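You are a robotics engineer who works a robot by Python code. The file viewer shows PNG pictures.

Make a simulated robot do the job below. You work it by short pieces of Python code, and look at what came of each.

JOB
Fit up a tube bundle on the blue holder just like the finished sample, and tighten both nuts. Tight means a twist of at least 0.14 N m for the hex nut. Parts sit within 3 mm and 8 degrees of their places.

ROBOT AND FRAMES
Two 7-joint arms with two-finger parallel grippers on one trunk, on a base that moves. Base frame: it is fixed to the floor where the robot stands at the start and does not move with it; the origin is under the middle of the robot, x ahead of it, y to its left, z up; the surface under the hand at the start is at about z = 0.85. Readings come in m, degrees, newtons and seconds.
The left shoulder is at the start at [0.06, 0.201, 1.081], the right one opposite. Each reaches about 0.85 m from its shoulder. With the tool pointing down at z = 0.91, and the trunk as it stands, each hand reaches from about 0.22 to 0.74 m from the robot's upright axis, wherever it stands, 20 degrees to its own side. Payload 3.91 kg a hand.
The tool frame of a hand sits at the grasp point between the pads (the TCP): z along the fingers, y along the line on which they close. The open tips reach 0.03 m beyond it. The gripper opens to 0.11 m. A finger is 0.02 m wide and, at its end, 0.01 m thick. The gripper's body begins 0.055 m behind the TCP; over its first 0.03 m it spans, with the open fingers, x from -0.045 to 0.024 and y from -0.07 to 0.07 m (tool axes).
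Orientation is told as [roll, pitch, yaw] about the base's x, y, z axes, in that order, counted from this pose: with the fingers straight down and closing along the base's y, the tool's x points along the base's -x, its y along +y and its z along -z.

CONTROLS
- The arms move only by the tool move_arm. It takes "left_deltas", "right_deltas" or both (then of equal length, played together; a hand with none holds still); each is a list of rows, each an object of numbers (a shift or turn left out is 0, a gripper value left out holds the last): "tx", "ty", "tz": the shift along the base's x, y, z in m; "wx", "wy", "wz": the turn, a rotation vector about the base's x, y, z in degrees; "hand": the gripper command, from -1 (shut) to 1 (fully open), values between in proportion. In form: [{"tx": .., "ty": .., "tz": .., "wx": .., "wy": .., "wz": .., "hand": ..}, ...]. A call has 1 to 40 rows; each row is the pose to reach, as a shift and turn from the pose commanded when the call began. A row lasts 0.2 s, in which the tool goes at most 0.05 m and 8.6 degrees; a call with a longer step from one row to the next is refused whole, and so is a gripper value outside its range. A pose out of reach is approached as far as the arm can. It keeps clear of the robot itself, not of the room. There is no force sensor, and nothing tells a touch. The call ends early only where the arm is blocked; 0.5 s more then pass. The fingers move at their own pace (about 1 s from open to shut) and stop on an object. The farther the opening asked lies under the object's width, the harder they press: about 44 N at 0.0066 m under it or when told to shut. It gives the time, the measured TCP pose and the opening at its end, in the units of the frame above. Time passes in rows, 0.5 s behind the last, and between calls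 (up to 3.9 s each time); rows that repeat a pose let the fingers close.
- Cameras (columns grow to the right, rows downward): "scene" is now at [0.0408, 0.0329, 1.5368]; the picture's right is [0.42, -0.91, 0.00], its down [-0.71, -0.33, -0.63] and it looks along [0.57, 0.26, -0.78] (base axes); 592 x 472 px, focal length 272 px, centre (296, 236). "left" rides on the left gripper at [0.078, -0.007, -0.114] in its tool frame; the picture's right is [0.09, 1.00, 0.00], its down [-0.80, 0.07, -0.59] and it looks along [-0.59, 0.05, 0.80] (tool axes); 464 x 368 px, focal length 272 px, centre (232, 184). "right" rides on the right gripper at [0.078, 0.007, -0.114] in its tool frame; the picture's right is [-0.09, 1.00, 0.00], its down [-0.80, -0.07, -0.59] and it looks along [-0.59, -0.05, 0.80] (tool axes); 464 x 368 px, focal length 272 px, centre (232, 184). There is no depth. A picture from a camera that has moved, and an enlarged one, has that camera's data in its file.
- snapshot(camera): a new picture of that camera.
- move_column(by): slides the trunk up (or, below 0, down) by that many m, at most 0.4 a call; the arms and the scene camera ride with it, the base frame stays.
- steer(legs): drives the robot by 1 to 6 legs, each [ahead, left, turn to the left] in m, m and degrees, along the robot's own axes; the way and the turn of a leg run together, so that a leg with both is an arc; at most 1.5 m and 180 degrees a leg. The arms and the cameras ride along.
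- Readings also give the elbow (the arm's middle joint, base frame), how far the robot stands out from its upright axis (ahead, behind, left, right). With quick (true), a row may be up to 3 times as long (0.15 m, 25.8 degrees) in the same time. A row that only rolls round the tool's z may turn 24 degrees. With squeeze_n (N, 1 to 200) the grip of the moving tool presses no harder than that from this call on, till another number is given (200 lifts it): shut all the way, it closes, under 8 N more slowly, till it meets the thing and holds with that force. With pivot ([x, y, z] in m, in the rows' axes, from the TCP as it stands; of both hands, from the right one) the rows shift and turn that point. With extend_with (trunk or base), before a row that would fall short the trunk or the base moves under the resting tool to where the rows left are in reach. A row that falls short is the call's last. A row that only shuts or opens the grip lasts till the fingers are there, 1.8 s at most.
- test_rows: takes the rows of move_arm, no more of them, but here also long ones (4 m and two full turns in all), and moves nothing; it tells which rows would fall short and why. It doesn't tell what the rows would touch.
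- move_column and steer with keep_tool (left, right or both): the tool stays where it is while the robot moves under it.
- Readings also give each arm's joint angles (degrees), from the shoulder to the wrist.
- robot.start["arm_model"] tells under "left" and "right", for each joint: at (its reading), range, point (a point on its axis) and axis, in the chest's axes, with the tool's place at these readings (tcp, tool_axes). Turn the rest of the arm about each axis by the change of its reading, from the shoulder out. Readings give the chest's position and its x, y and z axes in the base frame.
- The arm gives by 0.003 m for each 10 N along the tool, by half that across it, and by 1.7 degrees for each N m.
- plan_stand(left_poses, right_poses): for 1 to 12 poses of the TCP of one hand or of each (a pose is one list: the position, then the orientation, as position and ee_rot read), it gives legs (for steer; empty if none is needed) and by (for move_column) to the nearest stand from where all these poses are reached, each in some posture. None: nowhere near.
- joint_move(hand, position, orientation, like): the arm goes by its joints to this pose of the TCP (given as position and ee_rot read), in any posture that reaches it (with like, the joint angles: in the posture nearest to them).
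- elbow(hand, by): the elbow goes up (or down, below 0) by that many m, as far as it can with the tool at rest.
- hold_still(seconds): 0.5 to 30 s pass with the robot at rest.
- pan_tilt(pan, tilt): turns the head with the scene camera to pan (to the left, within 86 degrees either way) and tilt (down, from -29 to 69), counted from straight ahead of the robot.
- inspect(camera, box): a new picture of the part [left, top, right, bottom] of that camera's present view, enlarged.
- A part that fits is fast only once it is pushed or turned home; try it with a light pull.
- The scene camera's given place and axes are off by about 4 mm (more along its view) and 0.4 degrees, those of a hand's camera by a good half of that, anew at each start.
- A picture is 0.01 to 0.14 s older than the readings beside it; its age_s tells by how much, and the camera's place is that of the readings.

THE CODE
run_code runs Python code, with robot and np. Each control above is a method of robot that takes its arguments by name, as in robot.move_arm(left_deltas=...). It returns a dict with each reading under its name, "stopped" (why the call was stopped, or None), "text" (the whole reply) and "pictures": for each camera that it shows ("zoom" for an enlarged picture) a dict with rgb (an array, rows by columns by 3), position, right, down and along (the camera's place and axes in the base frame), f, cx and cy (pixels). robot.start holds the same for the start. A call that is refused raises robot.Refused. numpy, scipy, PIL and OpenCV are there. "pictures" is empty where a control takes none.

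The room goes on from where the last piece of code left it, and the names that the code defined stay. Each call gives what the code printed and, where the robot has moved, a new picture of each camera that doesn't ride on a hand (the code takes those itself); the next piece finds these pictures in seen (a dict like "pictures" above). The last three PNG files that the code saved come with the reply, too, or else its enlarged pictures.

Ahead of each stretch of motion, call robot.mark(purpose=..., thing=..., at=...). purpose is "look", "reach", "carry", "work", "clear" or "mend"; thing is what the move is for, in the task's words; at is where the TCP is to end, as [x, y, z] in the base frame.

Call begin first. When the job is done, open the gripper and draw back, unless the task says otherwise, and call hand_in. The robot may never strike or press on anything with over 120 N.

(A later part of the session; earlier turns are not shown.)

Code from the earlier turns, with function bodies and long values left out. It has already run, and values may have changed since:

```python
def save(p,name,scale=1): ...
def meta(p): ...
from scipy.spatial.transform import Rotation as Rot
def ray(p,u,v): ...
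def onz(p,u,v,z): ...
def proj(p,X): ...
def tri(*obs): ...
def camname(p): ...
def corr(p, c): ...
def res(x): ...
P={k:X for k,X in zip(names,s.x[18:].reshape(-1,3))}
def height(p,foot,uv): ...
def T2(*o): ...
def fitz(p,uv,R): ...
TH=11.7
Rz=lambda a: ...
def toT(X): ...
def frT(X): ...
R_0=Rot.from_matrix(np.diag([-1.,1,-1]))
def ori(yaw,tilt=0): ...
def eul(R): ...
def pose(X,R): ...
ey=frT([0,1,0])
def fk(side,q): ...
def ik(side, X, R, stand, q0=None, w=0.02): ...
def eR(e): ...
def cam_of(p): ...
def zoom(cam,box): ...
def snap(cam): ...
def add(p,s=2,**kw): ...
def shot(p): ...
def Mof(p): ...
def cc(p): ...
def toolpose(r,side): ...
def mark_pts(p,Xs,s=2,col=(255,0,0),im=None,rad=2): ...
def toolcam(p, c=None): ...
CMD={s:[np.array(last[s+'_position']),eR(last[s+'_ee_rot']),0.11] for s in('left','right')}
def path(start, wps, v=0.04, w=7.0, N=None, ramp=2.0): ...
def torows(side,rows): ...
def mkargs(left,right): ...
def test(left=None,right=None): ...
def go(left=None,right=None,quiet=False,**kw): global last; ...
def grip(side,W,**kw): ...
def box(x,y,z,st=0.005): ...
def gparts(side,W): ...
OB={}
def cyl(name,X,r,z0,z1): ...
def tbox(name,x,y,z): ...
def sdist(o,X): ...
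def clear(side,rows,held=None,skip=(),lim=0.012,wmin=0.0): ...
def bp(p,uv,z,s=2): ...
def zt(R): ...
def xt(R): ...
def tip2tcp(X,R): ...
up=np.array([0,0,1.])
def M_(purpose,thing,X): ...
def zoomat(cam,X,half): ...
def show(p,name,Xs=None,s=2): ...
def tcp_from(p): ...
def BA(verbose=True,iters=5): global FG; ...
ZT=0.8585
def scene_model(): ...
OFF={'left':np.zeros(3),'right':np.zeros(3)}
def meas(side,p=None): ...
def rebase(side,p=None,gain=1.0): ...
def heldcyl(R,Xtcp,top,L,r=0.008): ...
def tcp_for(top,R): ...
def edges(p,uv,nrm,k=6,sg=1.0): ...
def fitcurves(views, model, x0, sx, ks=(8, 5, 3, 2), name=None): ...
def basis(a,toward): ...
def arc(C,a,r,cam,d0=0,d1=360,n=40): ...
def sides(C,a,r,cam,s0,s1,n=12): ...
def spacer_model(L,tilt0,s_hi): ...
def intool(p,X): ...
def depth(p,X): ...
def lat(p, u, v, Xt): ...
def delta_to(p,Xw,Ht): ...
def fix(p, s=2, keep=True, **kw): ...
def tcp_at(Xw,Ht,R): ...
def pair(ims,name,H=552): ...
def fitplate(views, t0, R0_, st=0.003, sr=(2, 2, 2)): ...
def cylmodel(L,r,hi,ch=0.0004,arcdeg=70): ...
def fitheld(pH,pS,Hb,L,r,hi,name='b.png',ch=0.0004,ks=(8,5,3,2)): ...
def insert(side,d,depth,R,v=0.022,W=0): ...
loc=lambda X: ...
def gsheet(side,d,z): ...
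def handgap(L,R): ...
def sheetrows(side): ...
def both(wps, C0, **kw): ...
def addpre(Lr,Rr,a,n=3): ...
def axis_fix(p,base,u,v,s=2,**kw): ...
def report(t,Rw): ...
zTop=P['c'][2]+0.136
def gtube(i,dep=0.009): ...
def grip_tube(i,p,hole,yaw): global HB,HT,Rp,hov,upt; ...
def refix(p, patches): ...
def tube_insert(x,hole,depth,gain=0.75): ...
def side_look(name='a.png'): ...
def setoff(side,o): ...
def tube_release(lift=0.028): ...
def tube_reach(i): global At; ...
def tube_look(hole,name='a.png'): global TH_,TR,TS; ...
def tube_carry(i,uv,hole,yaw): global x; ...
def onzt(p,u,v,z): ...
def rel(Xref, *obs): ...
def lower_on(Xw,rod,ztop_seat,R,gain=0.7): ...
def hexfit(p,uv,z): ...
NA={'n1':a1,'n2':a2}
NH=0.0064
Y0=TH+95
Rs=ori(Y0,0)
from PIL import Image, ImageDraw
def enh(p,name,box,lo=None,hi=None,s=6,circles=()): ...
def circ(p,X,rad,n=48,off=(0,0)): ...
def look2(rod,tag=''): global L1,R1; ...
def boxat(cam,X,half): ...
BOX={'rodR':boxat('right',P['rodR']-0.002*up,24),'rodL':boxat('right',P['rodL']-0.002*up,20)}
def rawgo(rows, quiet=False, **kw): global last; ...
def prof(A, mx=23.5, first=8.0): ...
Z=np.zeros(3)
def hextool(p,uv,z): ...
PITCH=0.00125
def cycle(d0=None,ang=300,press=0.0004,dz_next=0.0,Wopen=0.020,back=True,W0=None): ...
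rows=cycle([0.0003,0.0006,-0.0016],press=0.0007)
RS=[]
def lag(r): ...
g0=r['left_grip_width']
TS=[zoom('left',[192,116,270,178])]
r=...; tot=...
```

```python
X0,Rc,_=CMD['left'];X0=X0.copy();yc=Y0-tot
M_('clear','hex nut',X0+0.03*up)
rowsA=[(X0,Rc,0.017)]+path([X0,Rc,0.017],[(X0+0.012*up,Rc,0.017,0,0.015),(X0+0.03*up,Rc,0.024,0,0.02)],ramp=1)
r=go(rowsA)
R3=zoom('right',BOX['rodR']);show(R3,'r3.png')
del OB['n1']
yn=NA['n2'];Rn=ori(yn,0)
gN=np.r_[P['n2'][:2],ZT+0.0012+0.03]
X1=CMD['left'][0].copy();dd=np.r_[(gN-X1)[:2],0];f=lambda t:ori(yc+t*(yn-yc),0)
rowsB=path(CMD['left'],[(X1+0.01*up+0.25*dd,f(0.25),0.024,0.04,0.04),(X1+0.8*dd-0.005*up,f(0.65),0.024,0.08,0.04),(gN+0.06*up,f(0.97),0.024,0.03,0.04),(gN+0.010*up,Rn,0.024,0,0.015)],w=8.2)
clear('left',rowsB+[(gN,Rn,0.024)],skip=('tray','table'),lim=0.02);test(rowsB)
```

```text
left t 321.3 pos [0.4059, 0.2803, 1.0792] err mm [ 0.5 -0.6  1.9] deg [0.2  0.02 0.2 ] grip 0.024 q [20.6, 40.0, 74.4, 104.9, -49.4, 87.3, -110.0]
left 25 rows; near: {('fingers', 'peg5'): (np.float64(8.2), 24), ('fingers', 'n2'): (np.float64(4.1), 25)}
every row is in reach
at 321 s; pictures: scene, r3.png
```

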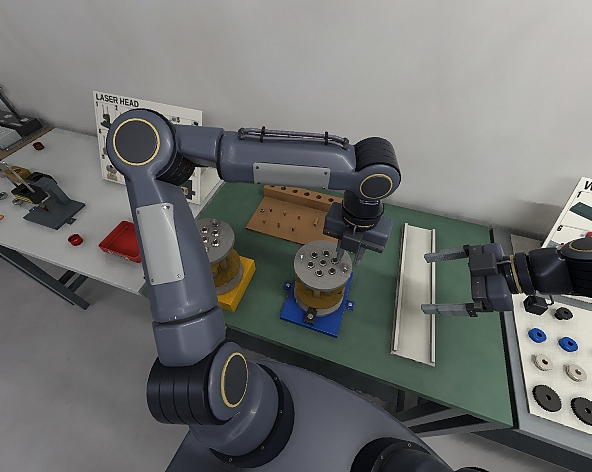

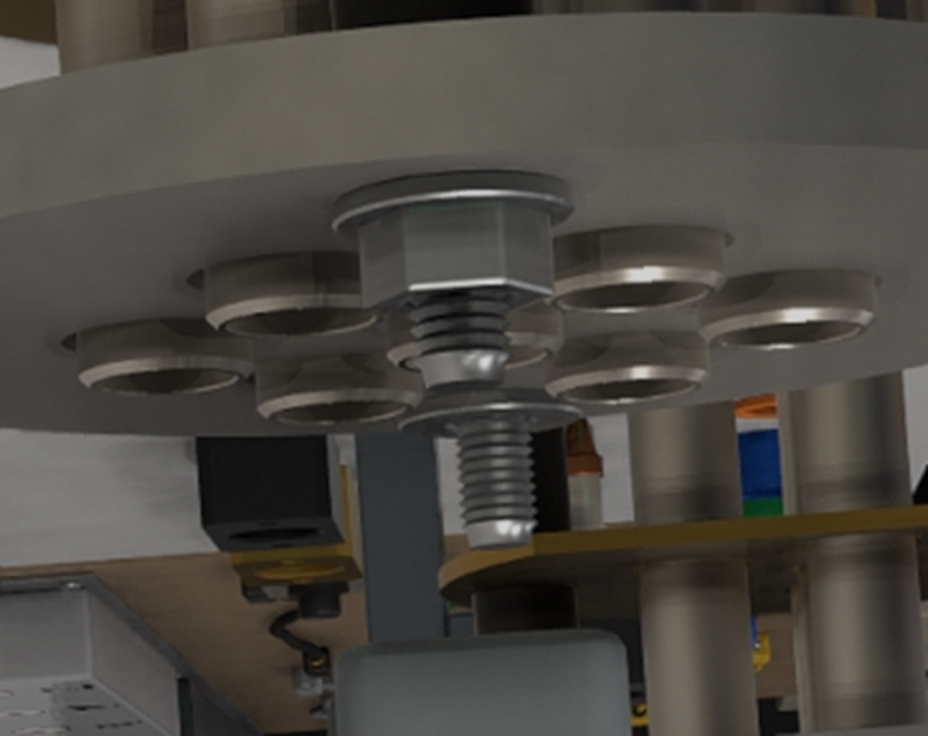

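```python
M_('reach','hex nut',gN)
r=go(rowsB);print(r['left_elbow'])
N3=zoom('left',[172,86,290,180]);show(N3,'n3.png',[P['n2']])
```

```text
left t 326.4 pos [0.5719, 0.6384, 0.8981] err mm [-0.4  1.2 -1.6] deg [-0.19  0.06 -0.07] grip 0.024 q [37.6, 55.6, 37.0, 61.9, -52.6, 71.5, -20.3]
[0.2736, 0.6235, 1.2039]
at 326 s; pictures: scene, n3.png
```

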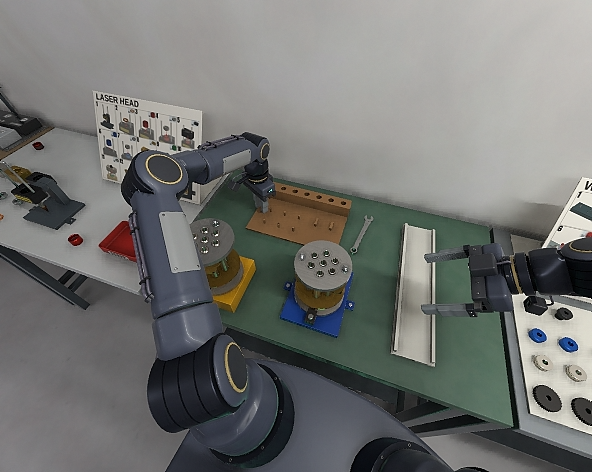

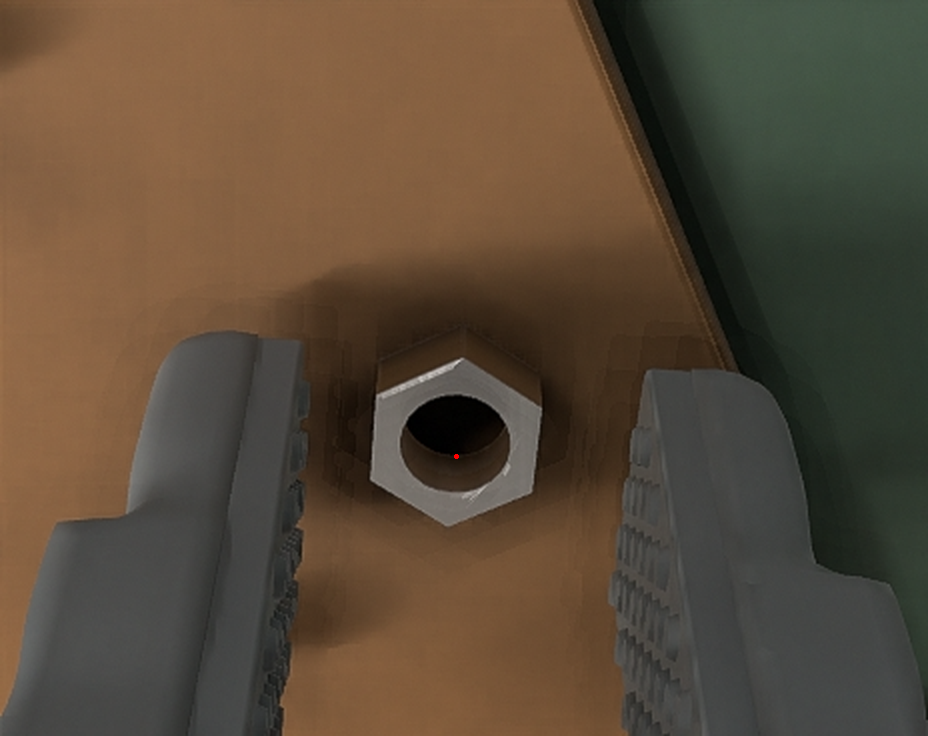

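```python
uv=[(376,394),(463,358),(542,407),(532,493),(448,526),(370,480)]
c=hextool(N3,uv,0.0336)
d=(Rn*R_0).apply([c[0],c[1],0])*0.8
tg=CMD['left'][0]+d-0.0088*up
print(d*1000,tg)
rows=path(CMD['left'],[(tg,Rn,0.024,0,0.005)],ramp=1)
rows+=[(tg,Rn,0.0)]*2
r=go(rows)
N4=zoom('left',[192,116,270,178]);show(N4,'n4.png')
```

```text
z 0.0336 c [-0.05 -0.76 33.6 ] r 7.53 ang -0.0
[-0.1466 -0.5948  0.    ] [0.5722 0.6366 0.8909]
left t 328.2 pos [0.5721, 0.6388, 0.8903] err mm [-0.1  2.2 -0.6] deg [-0.13  0.25  0.03] grip 0.0118 q [37.4, 56.5, 36.6, 61.5, -52.7, 71.1, -20.1]
at 328 s; pictures: scene, n4.png
```

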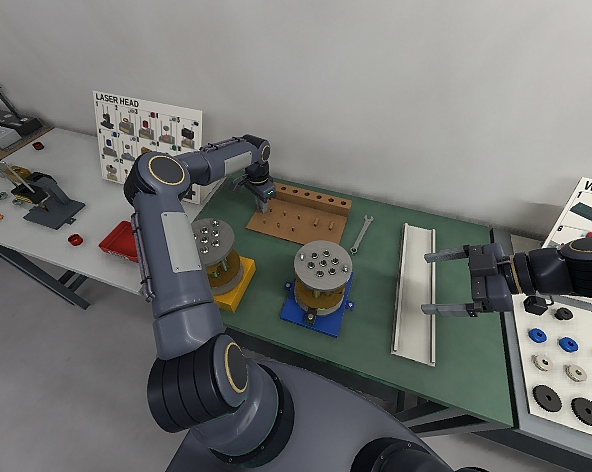

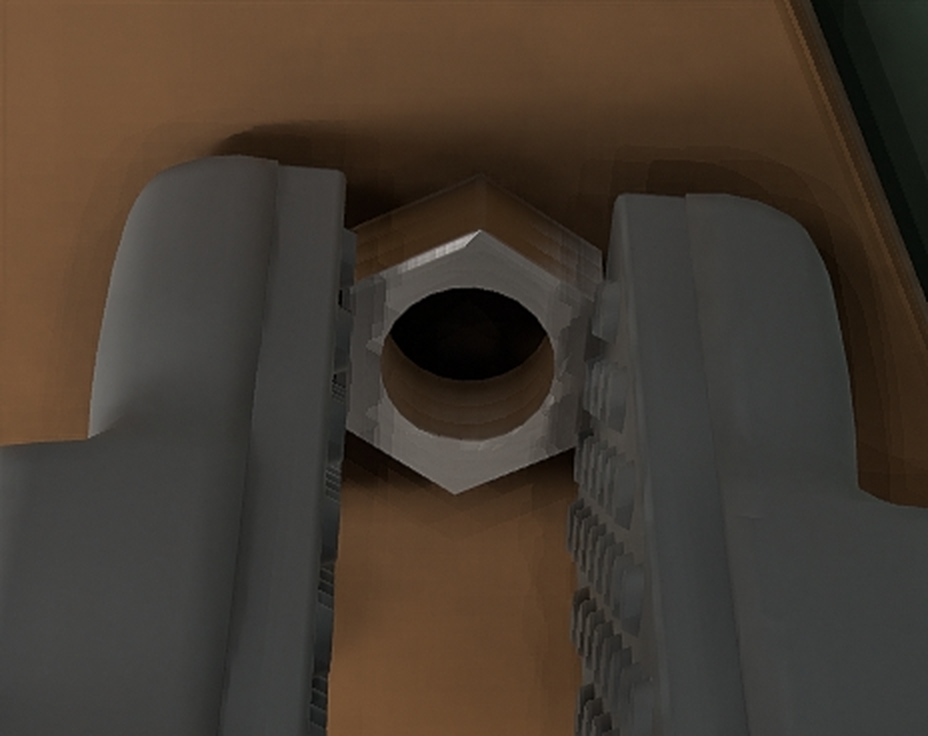

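```python
for z in (0.024,0.025,0.026,0.027):
    Q=np.array([onzt(N4,u/2,v/2,z) for u,v in [(481,229),(454,494)]]);print(z,Q.mean(0)*1000,np.linalg.norm(Q[0]-Q[1])*1000)
HN=np.mean([onzt(N4,u/2,v/2,0.0255) for u,v in [(481,229),(454,494)]],0);print(HN)
print(OFF)
X0=CMD['left'][0].copy()
Xh=tcp_at(P['rodL']+(NH+0.004)*up,HN,Rs)+np.array([0.0003,-0.0008,0])
y0=yn
p2=np.r_[X0[:2]+0.3*(Xh-X0)[:2],Xh[2]+0.03]
rows=path(CMD['left'],[(X0+0.025*up,Rn,0,0.0,0.02),(X0+0.085*up,ori(y0+15,0),0,0.04,0.04),(p2,ori(y0+55,0),0,0.07,0.04),(Xh+0.035*up,ori(Y0-6,0),0,0.03,0.04),(Xh,Rs,0,0,0.012)],w=8.2)
clear('left',rows,skip=('tray','table','n2'),wmin=0.013,lim=0.03)
test(rows)
```

```text
0.024 [ 2.4453 -0.1153 24.    ] 14.851670026121532
0.025 [ 1.8987 -0.0678 25.    ] 14.957025663977243
0.026 [ 1.3521 -0.0203 26.    ] 15.062381301832955
0.027 [ 0.8056  0.0272 27.    ] 15.167736939688682
[ 0.0016 -0.      0.0255]
{'left': array([-0.0003, -0.002 ,  0.0016]), 'right': array([-0.0013,  0.0008,  0.0006])}
left 21 rows; near: {('fingers', 'peg5'): (np.float64(10.0), 1), ('fingers', 'rodL'): (np.float64(6.3), 21), ('fingers', 'hfL'): (np.float64(19.0), 21), ('fingers', 'hnL'): (np.float64(18.0), 21), ('fingers', 'top'): (np.float64(20.5), 21)}
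every row is in reach
at 328 s; pictures: scene
```

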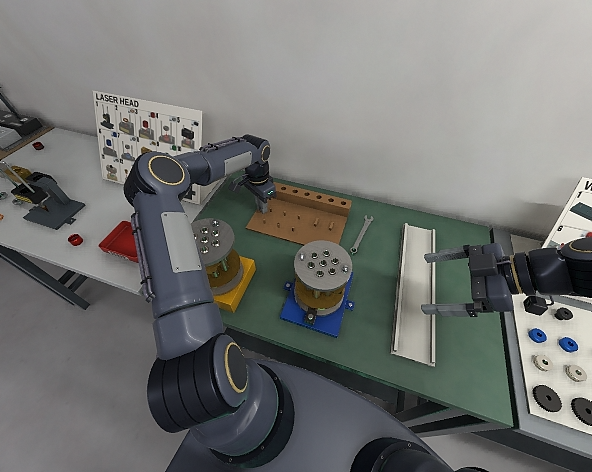

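```python
M_('carry','hex nut',tcp_at(np.r_[P['rodL'][:2],zTop+0.0016+0.0051+NH],HN,Rs))
r=go(rows)
L1=zoom('left',[192,116,270,178]);R1=zoom('right',BOX['rodL'])
show(L1,'l1.png',[P['rodL'],P['rodL']+(NH+0.004)*up]);show(R1,'r1.png',[P['rodL'],P['rodL']+(NH+0.004)*up])
print(proj(cc(L1),P['rodL'])*2,proj(cc(R1),P['rodL'])*2)
Wc=np.r_[P['rodL'][:2],zTop+0.0016]
enh(L1,'e1.png',(290,0,660,480),None,None,4,[circ(L1,Wc,0.009),circ(L1,P['rodL'],0.00295,24),circ(L1,Wc,0.0039,24)])
```

```text
left t 332.8 pos [0.3826, 0.3803, 1.0616] err mm [-2.4  0.2 -1.2] deg [ 0.09 -0.29 -0.3 ] grip 0.0118 q [10.4, 10.2, 30.2, 113.6, -26.3, 66.8, 132.7]
[422.5028 281.9013] [469.9042 377.8363]
at 333 s; pictures: scene, l1.png, r1.png, e1.png
```

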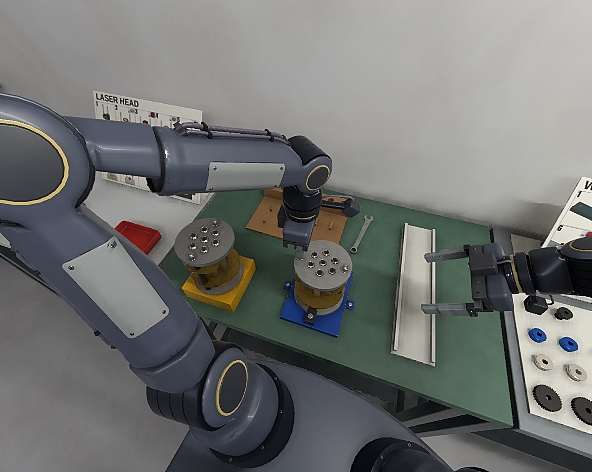

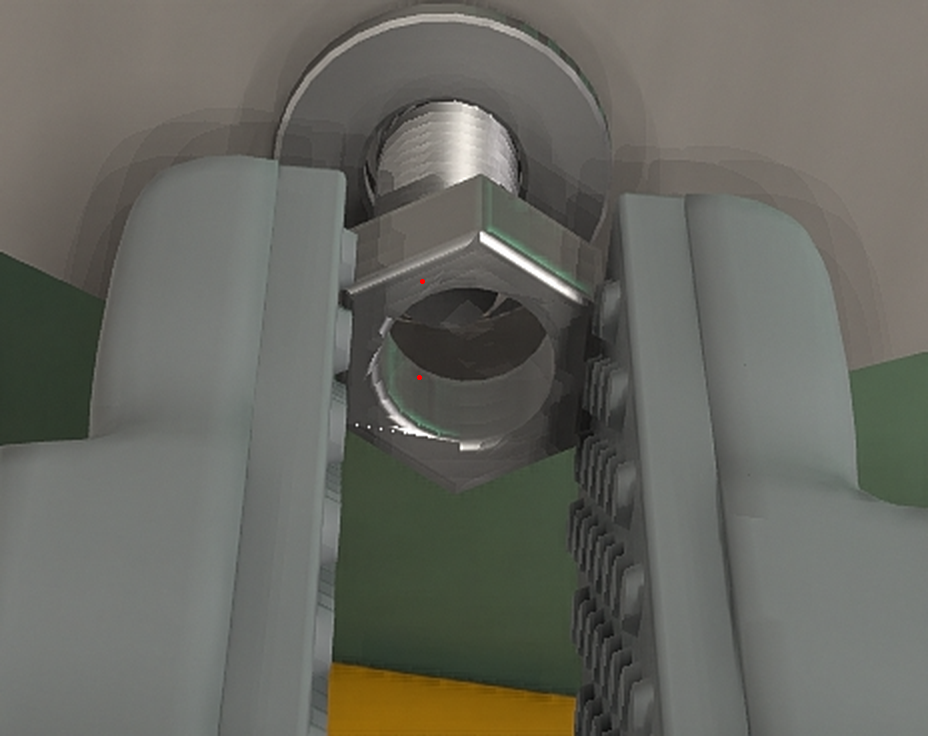

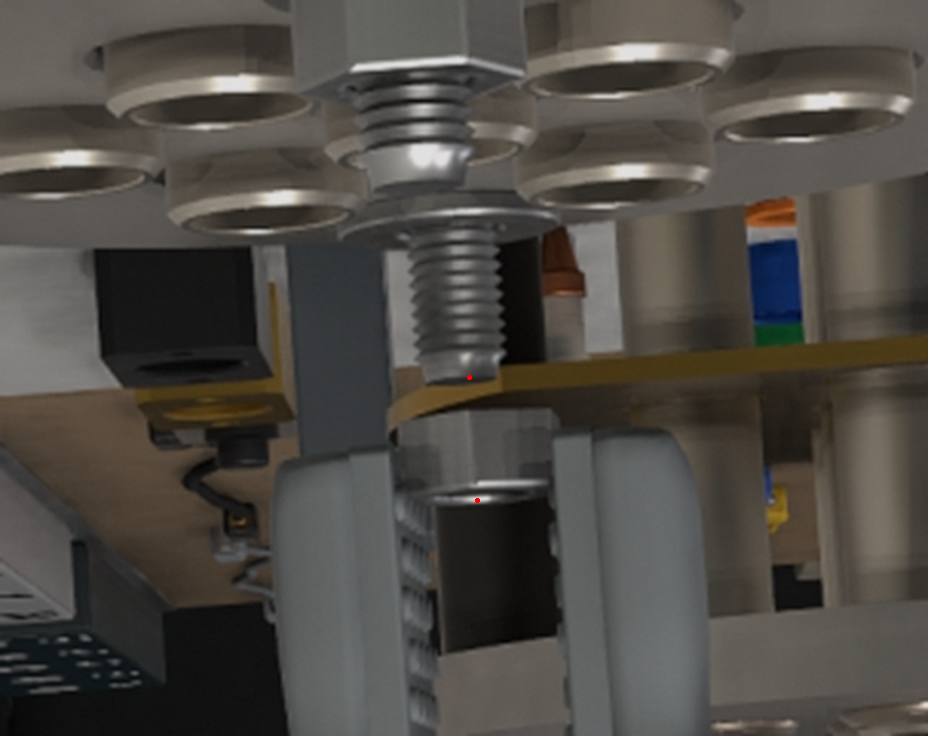

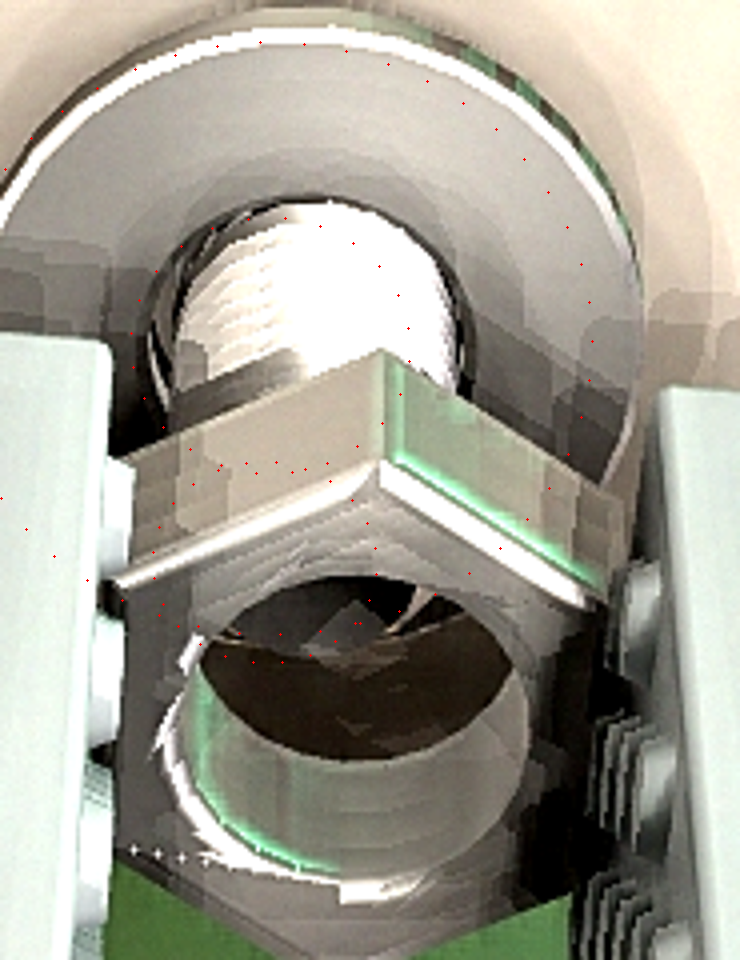

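```python
ntop=proj(toolcam(L1),HN)*2;print(ntop)
Xn=rel(P['rodL'],(L1,(444,277),tuple(ntop)),(R1,(461,379),(483,492)))
```

```text
[467.1268 365.1628]
part-ref (T) [-1.22 -0.3   9.69] miss [0.03, 0.03]
at 333 s; pictures: none, as the robot has not moved
```

```python
d=P['rodL']-Xn;X0=CMD['left'][0].copy();dxy=np.r_[0.8*d[:2],0]
rows=path(CMD['left'],[(X0+dxy-0.0012*up,Rs,0,0,0.0015),(X0+dxy-0.006*up,Rs,0,0,0.002),(X0+dxy-0.0113*up,Rs,0,0,0.003)],ramp=1)
r=go(rows)
look2('rodL')
```

```text
left t 334.7 pos [0.3836, 0.3818, 1.0505] err mm [-2.3  1.3 -1. ] deg [ 0.03 -0.1   0.1 ] grip 0.0118 q [13.8, 11.8, 33.5, 114.6, -28.2, 65.3, 134.6]
at 335 s; pictures: scene, l1.png, r1.png
```

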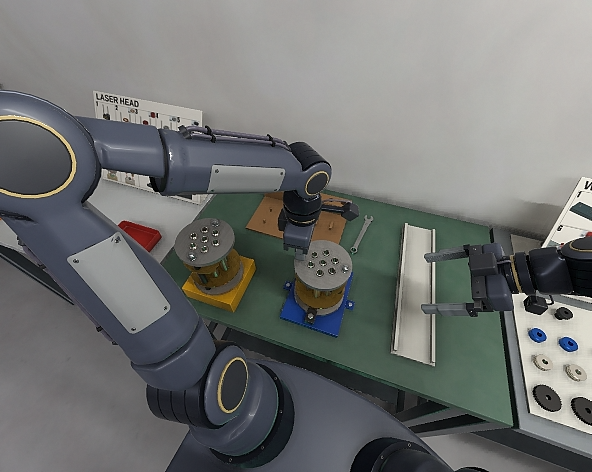

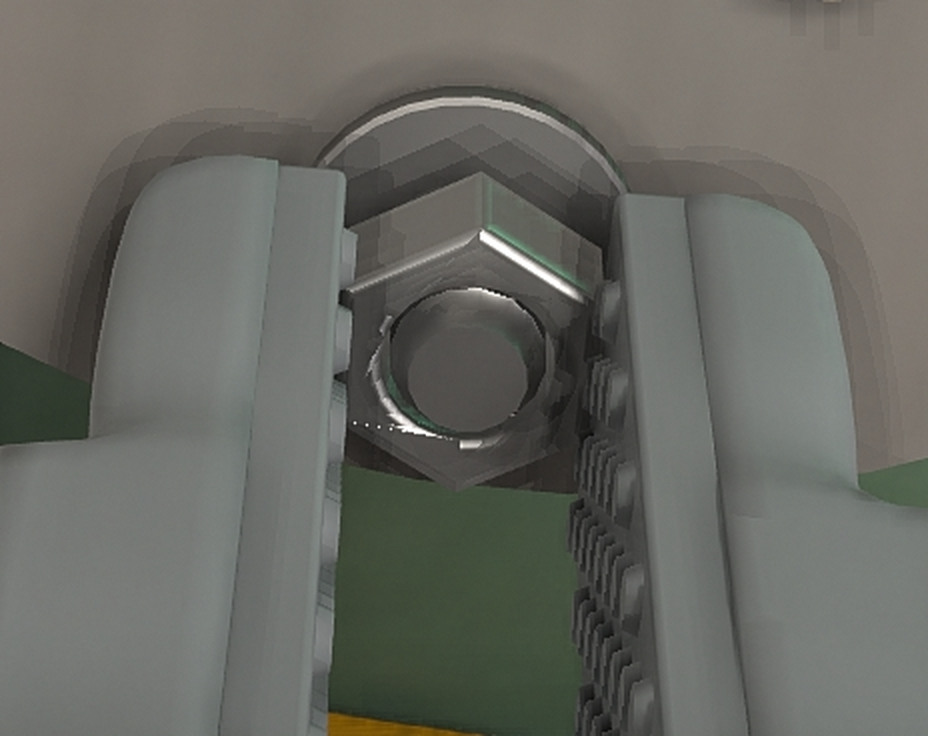

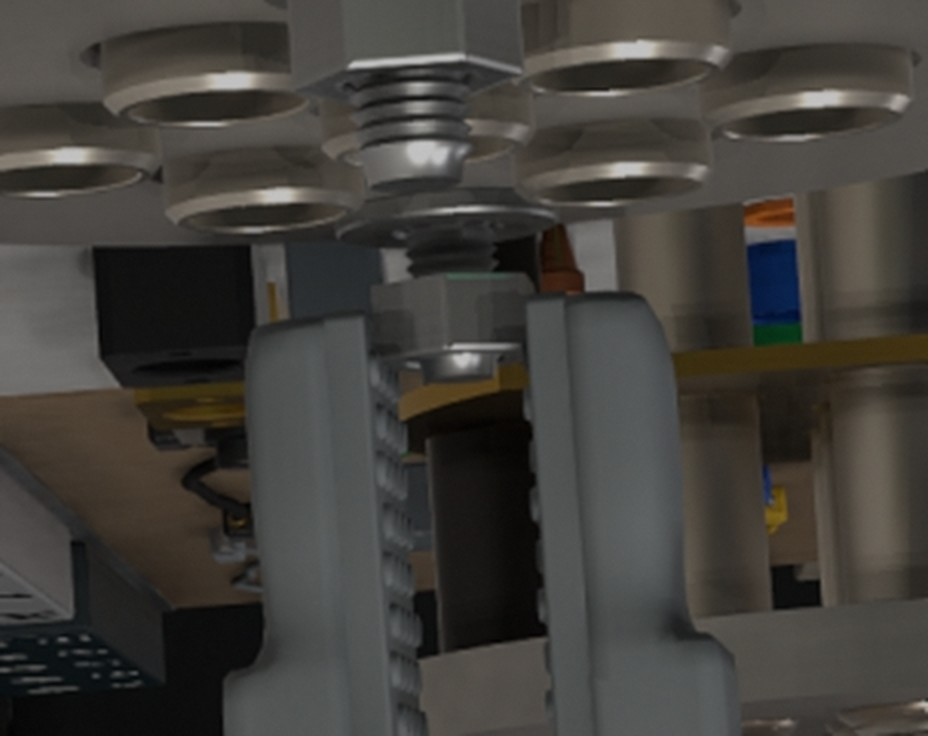

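```python
h=(Rs*R_0).apply([HN[0],HN[1],0]);print(h*1000)
rz=lambda a:Rot.from_rotvec([0,0,np.radians(a)])
press=0.0005;rows=[]
for i,a in enumerate(prof(-300)): rows.append((h-rz(a).apply(h)+up*(-press*min(1,(i+1)/3)+PITCH*a/360),a,0.0))
e=rows[-1][0];rows.append((e,-300,0.020));fin=h+up*(e[2]+press)
for i,a in enumerate(prof(300)): rows.append((e+(fin-e)*min(1,(i+1)/6),a-300,0.020))
M_('work','hex nut',CMD['left'][0]+fin)
try:
    r=rawgo(rows);look2('rodL')
except robot.Refused as ex: print('refused',ex)
```

```text
[ 0.5092 -1.5442  0.    ]
t 341.9 pos [0.3861, 0.3792, 1.0496] err mm [-0.3  0.2 -0.9] deg [0.1  0.03 0.1 ] grip 0.0197 q [12.9, 12.1, 32.7, 114.3, -28.3, 65.4, 134.8]
at 342 s; pictures: scene, l1.png, r1.png
```

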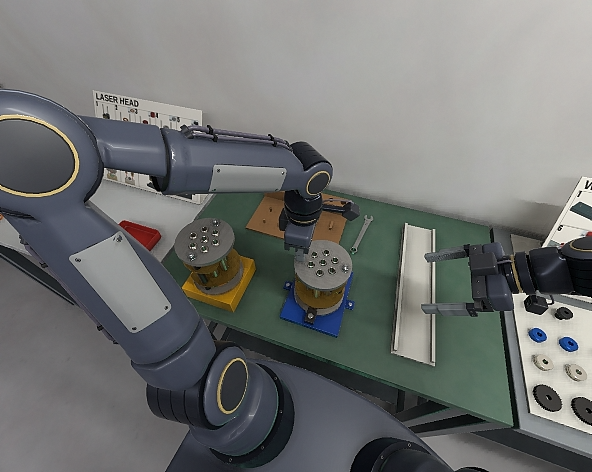

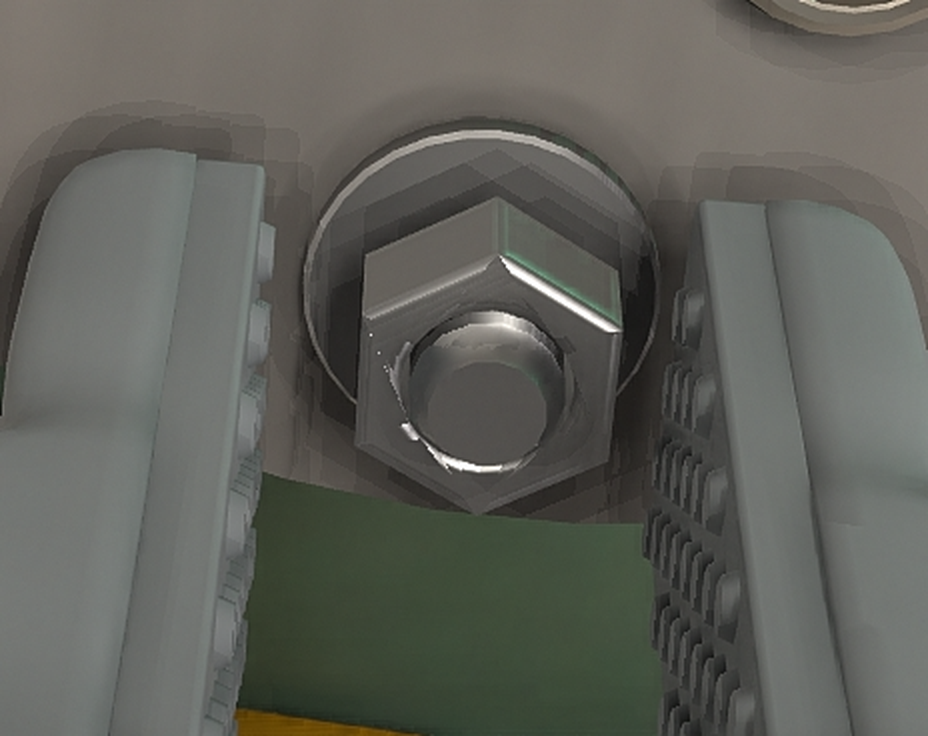

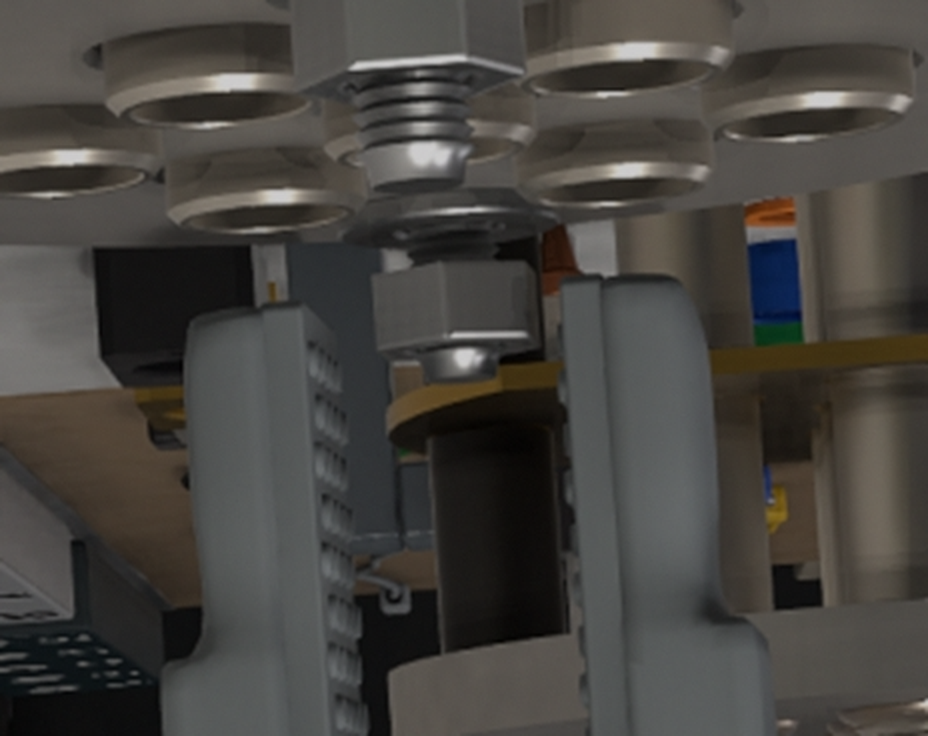

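```python
c=hextool(L1,[(363,317),(499,254),(622,331),(609,461),(477,514),(355,443)],0.0252)
d=(Rs*R_0).apply([c[0],c[1],0])*0.6;print(d*1000)
M_('work','hex nut',CMD['left'][0]+d-0.002*up)
RS=[]
for i,dzn in enumerate((0.0005,0.0004,0.0)):
    r=rawgo(cycle(d if i==0 else None,press=0.0002,dz_next=dzn))
    RS.append(zoom('right',BOX['rodL']))
look2('rodL')
Image.fromarray(np.hstack([q['rgb'][70:230,140:320] for q in RS])).resize((1620,480),Image.BICUBIC).save('rs.png')
```

```text
z 0.0252 c [ 0.57  1.07 25.2 ] r 7.4 ang -0.9
[-0.5188 -0.5098  0.    ]
t 349.4 pos [0.3855, 0.3785, 1.0501] err mm [-0.4  0.   0.1] deg [-0.25  0.13 -0.  ] grip 0.0197 q [10.8, 12.2, 30.4, 114.2, -27.5, 65.0, 134.2]
t 357.1 pos [0.3856, 0.3781, 1.0472] err mm [-0.3 -0.4 -2.1] deg [-0.07 -0.12  0.3 ] grip 0.0197 q [12.3, 12.4, 32.1, 114.8, -28.4, 64.7, 135.3]
t 364.8 pos [0.3856, 0.3792, 1.0493] err mm [-0.3  0.7  1. ] deg [-0.19 -0.06  0.3 ] grip 0.0197 q [9.9, 12.0, 29.1, 114.3, -27.4, 64.6, 134.0]
at 365 s; pictures: scene, l1.png, r1.png, rs.png
```

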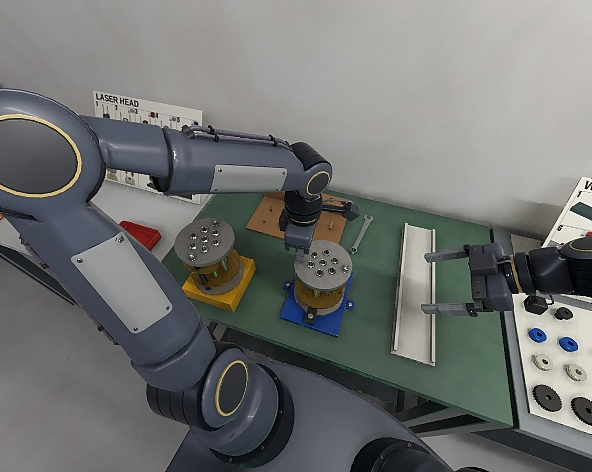

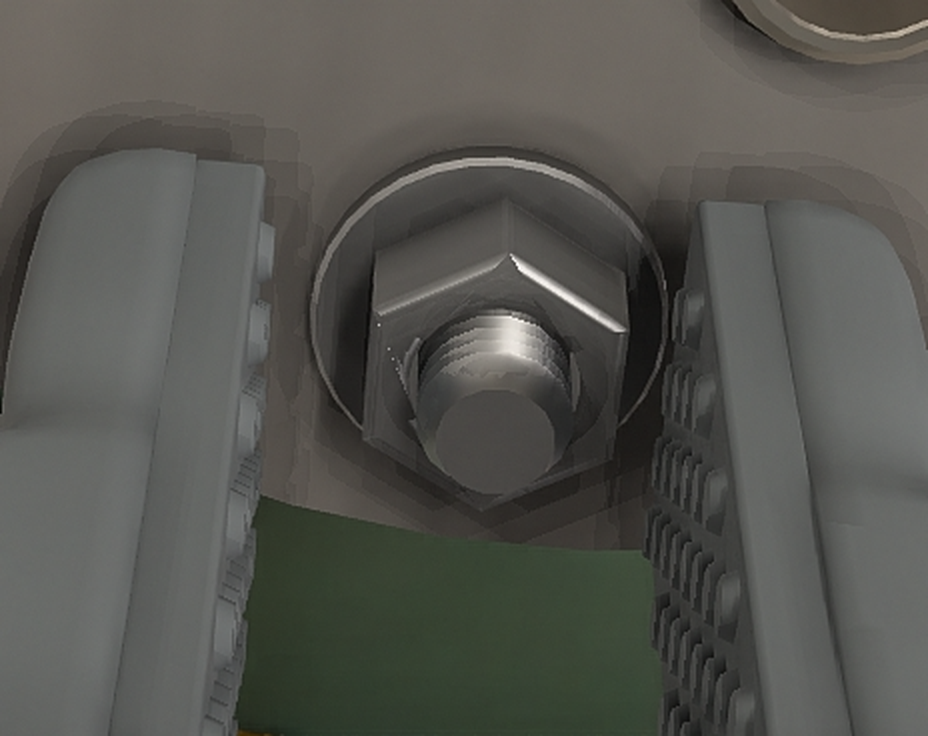

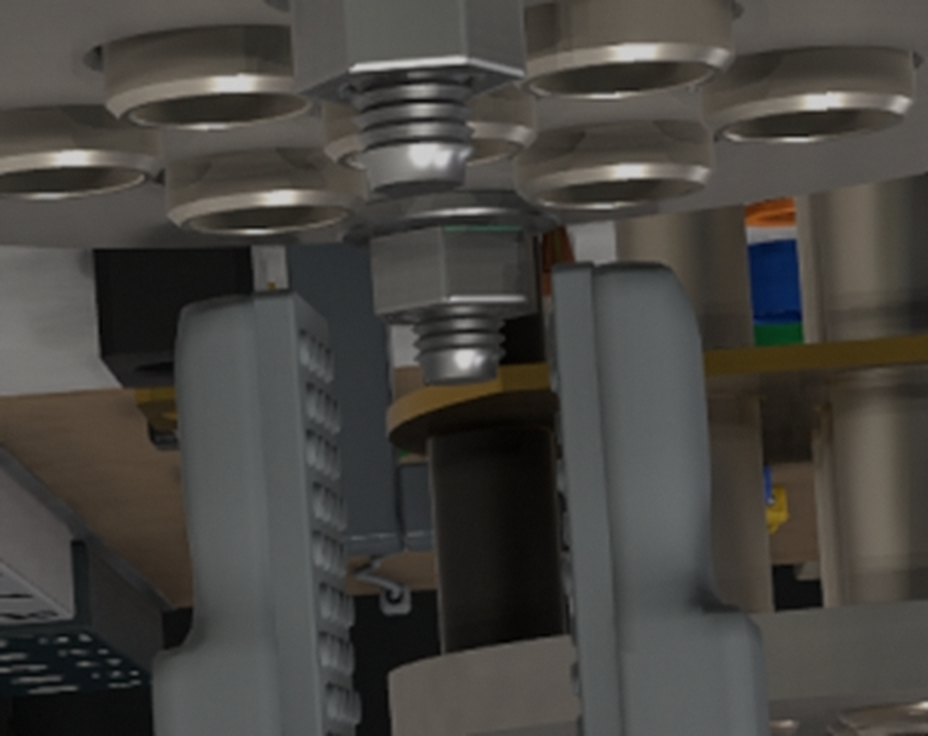

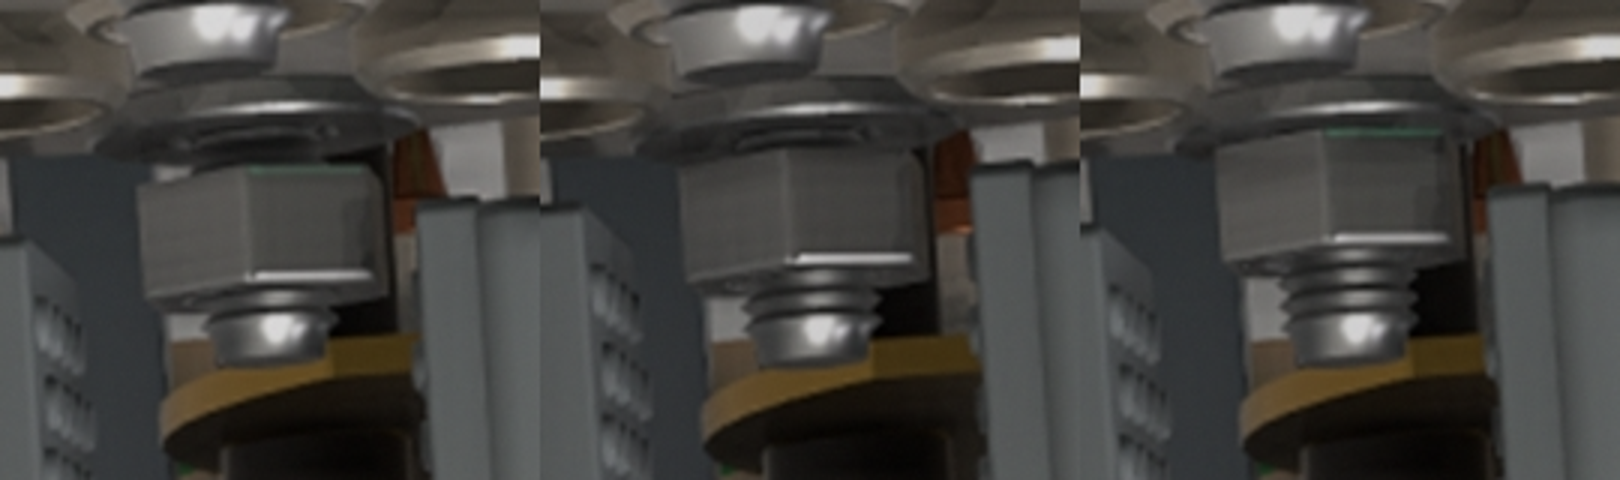

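```python
c=hextool(L1,[(372,314),(510,253),(629,331),(613,459),(481,511),(362,438)],0.0275)
d=(Rs*R_0).apply([c[0],c[1],0])*0.6-0.0012*up;print(d*1000)
M_('work','hex nut',CMD['left'][0]+d-0.001*up)
r=rawgo(cycle(d,ang=240,press=0.0001,back=False))
tot=240;g0=r['left_grip_width'];TS=[zoom('left',[192,116,270,178])]
while tot<320 and lag(r)<0.7 and r['left_grip_width']<g0+0.0005:
    r=rawgo([(up*PITCH*a/360,a,0.0) for a in (-7,-14,-20)]);tot+=20
    TS.append(zoom('left',[192,116,270,178]))
print(tot)
look2('rodL')
Image.fromarray(np.hstack([q['rgb'][60:290,130:340] for q in TS])).resize((420*len(TS),460),Image.BICUBIC).save('rs.png')
```

```text
z 0.0275 c [-0.54  1.54 27.5 ] r 7.46 ang 0.1
[-0.9799  0.0472 -1.2   ]
t 368.5 pos [0.3843, 0.3805, 1.0454] err mm [-0.6  2.  -0.7] deg [ 0.22 -0.21  0.2 ] grip 0.0119 q [41.8, 24.0, 70.9, 115.1, -42.4, 73.6, -90.9]
t 369.4 pos [0.3843, 0.3804, 1.0453] err mm [-0.6  1.9 -0.8] deg [ 0.27 -0.31  0.4 ] grip 0.012 q [44.3, 27.6, 75.9, 115.1, -45.4, 76.5, -107.6]
t 370.4 pos [0.3841, 0.3804, 1.0453] err mm [-0.8  1.9 -0.7] deg [0.  0.  0.8] grip 0.0121 q [45.6, 31.0, 79.5, 114.9, -47.8, 79.2, -125.0]
280
at 370 s; pictures: scene, l1.png, r1.png, rs.png
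```

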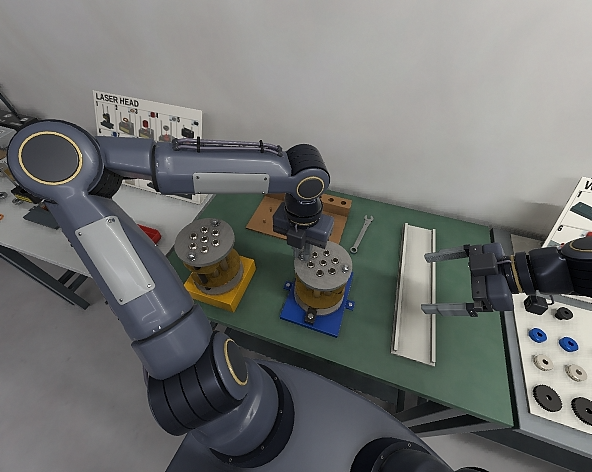

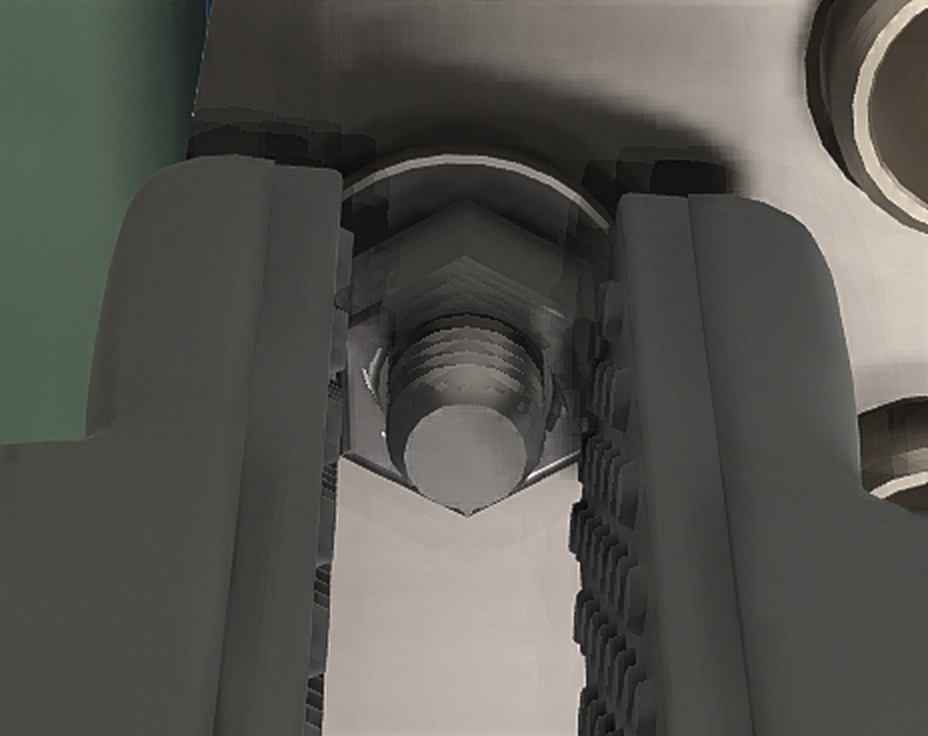

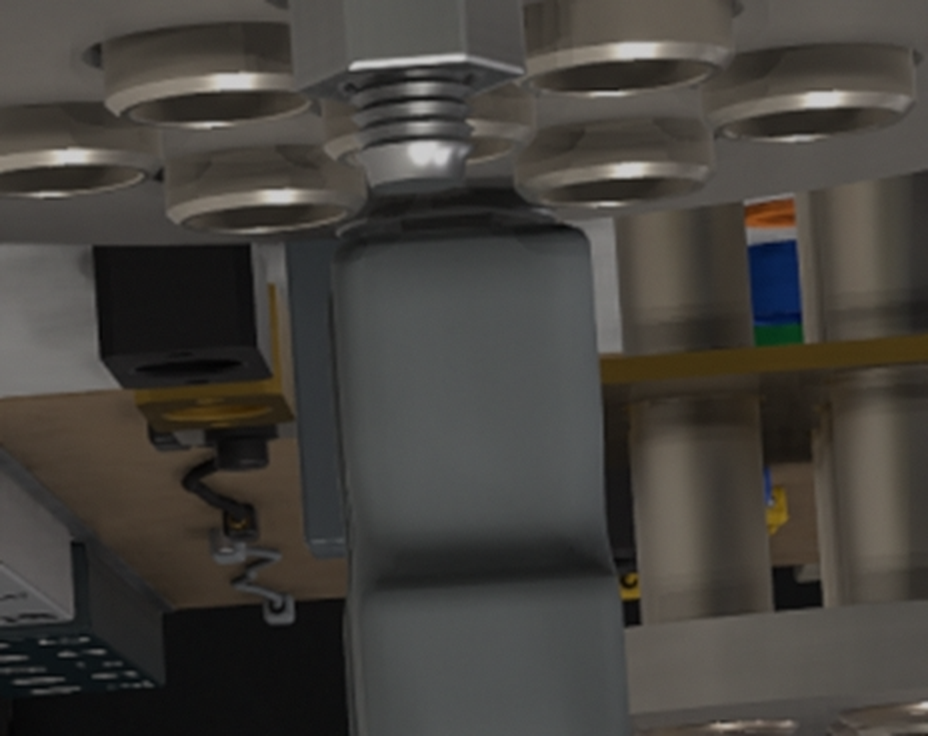

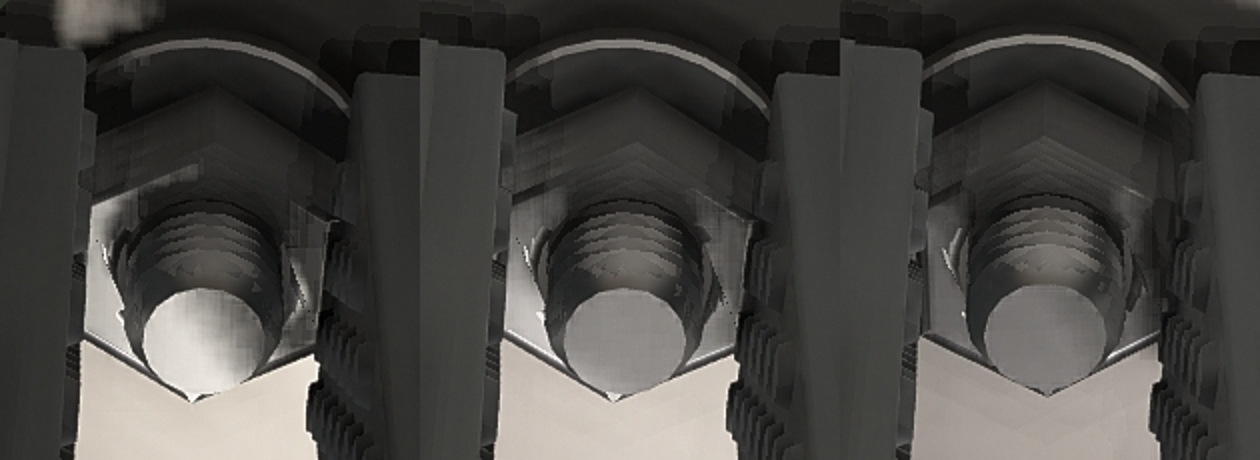

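```python
La=L1
r=rawgo([(Z,-5,0.0),(Z,-10,0.0)]);tot+=10
look2('rodL')
enh(La,'e1.png',(290,130,660,560),15,160,3);enh(L1,'e2.png',(290,130,660,560),15,160,3)
Image.fromarray(np.hstack([np.array(Image.open('e1.png')),np.array(Image.open('e2.png'))])).save('rs.png')
```

```text
t 371.1 pos [0.3845, 0.3804, 1.0453] err mm [-0.4  1.9 -0.7] deg [0.11 0.09 0.7 ] grip 0.0132 q [46.1, 32.9, 81.1, 114.8, -49.1, 80.7, -133.8]
at 371 s; pictures: scene, e1.png, e2.png, rs.png
```

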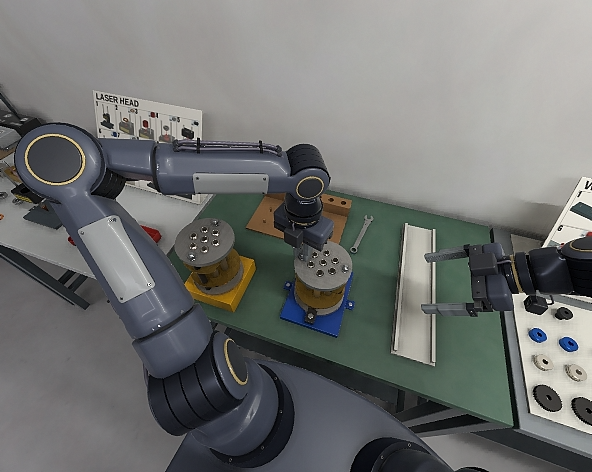

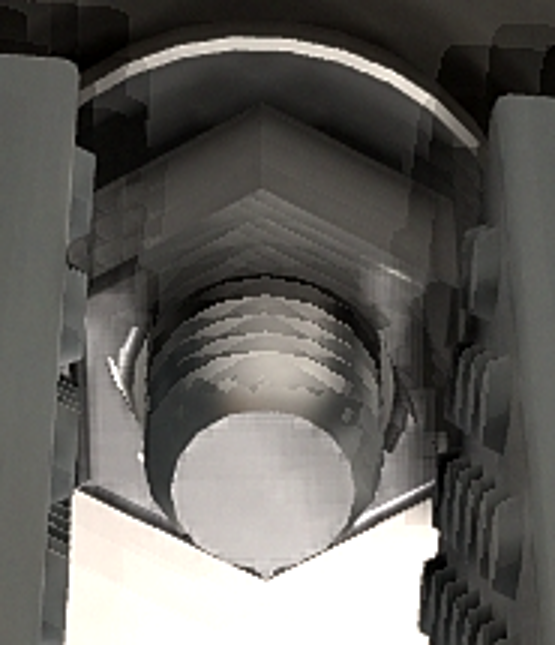

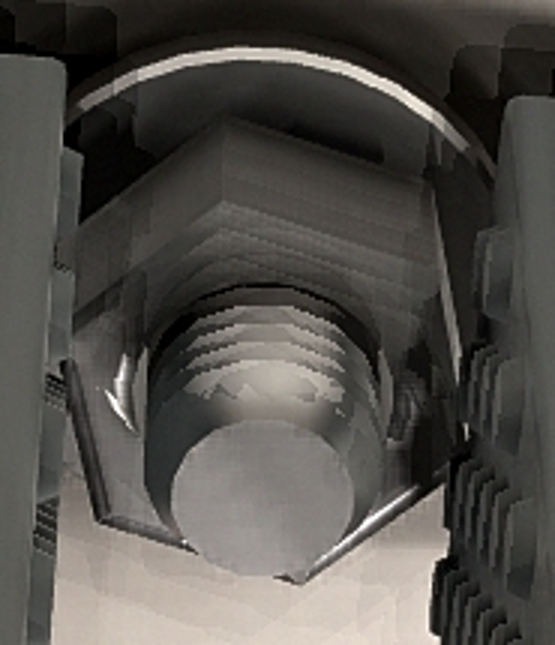

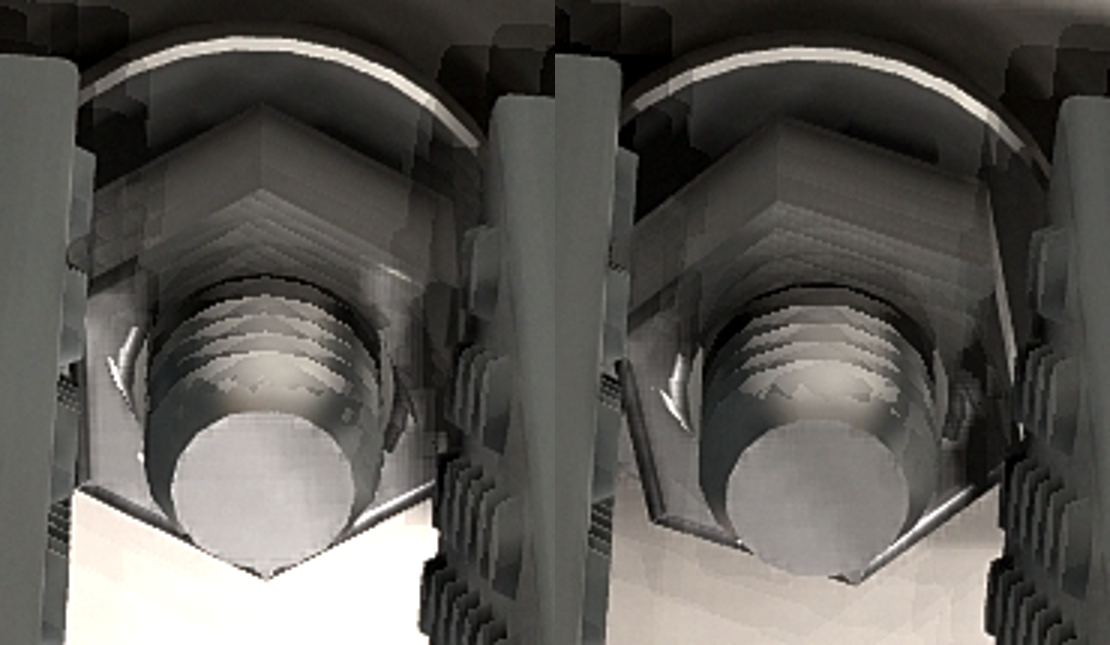

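```python
X0,Rc,_=CMD['left'];X0=X0.copy();yc=Y0-tot
XE=X0+0.13*up+0.07*ey
rows=[(X0,Rc,0.0175)]+path([X0,Rc,0.0175],[(X0+0.014*up,Rc,0.0175,0,0.015),(X0+0.06*up,ori(yc+10,0),0.05,0.03,0.035),(XE,ori(TH-90,0),0.11,0,0.04)],w=8.2,ramp=1.5)
sv=CMD['left'][2];CMD['left'][2]=0.0175;clear('left',rows[1:],lim=0.02);CMD['left'][2]=sv
test(rows)
M_('clear','hex nut',XE)
r=go(rows)
F1=snap('left');F2=snap('right');show(F1,'f1.png');show(F2,'f2.png')
F3=zoom('scene',[165,200,375,345]);show(F3,'f3.png')
```

```text
left 16 rows; near: {('fingers', 'rodL'): (np.float64(4.5), 1), ('fingers', 's3L'): (np.float64(15.9), 1), ('fingers', 'top'): (np.float64(6.0), 1), ('fingers', 'hfL'): (np.float64(3.4), 1), ('fingers', 'hnL'): (np.float64(2.2), 1)}
every row is in reach
left t 375.5 pos [0.3709, 0.4469, 1.1762] err mm [ 0.2 -0.2  0.2] deg [-0.12  0.08  0.1 ] grip 0.1078 q [65.1, -3.2, 74.7, 98.5, -16.7, 85.9, -72.9]
at 376 s; pictures: scene, f1.png, f2.png, f3.png
```

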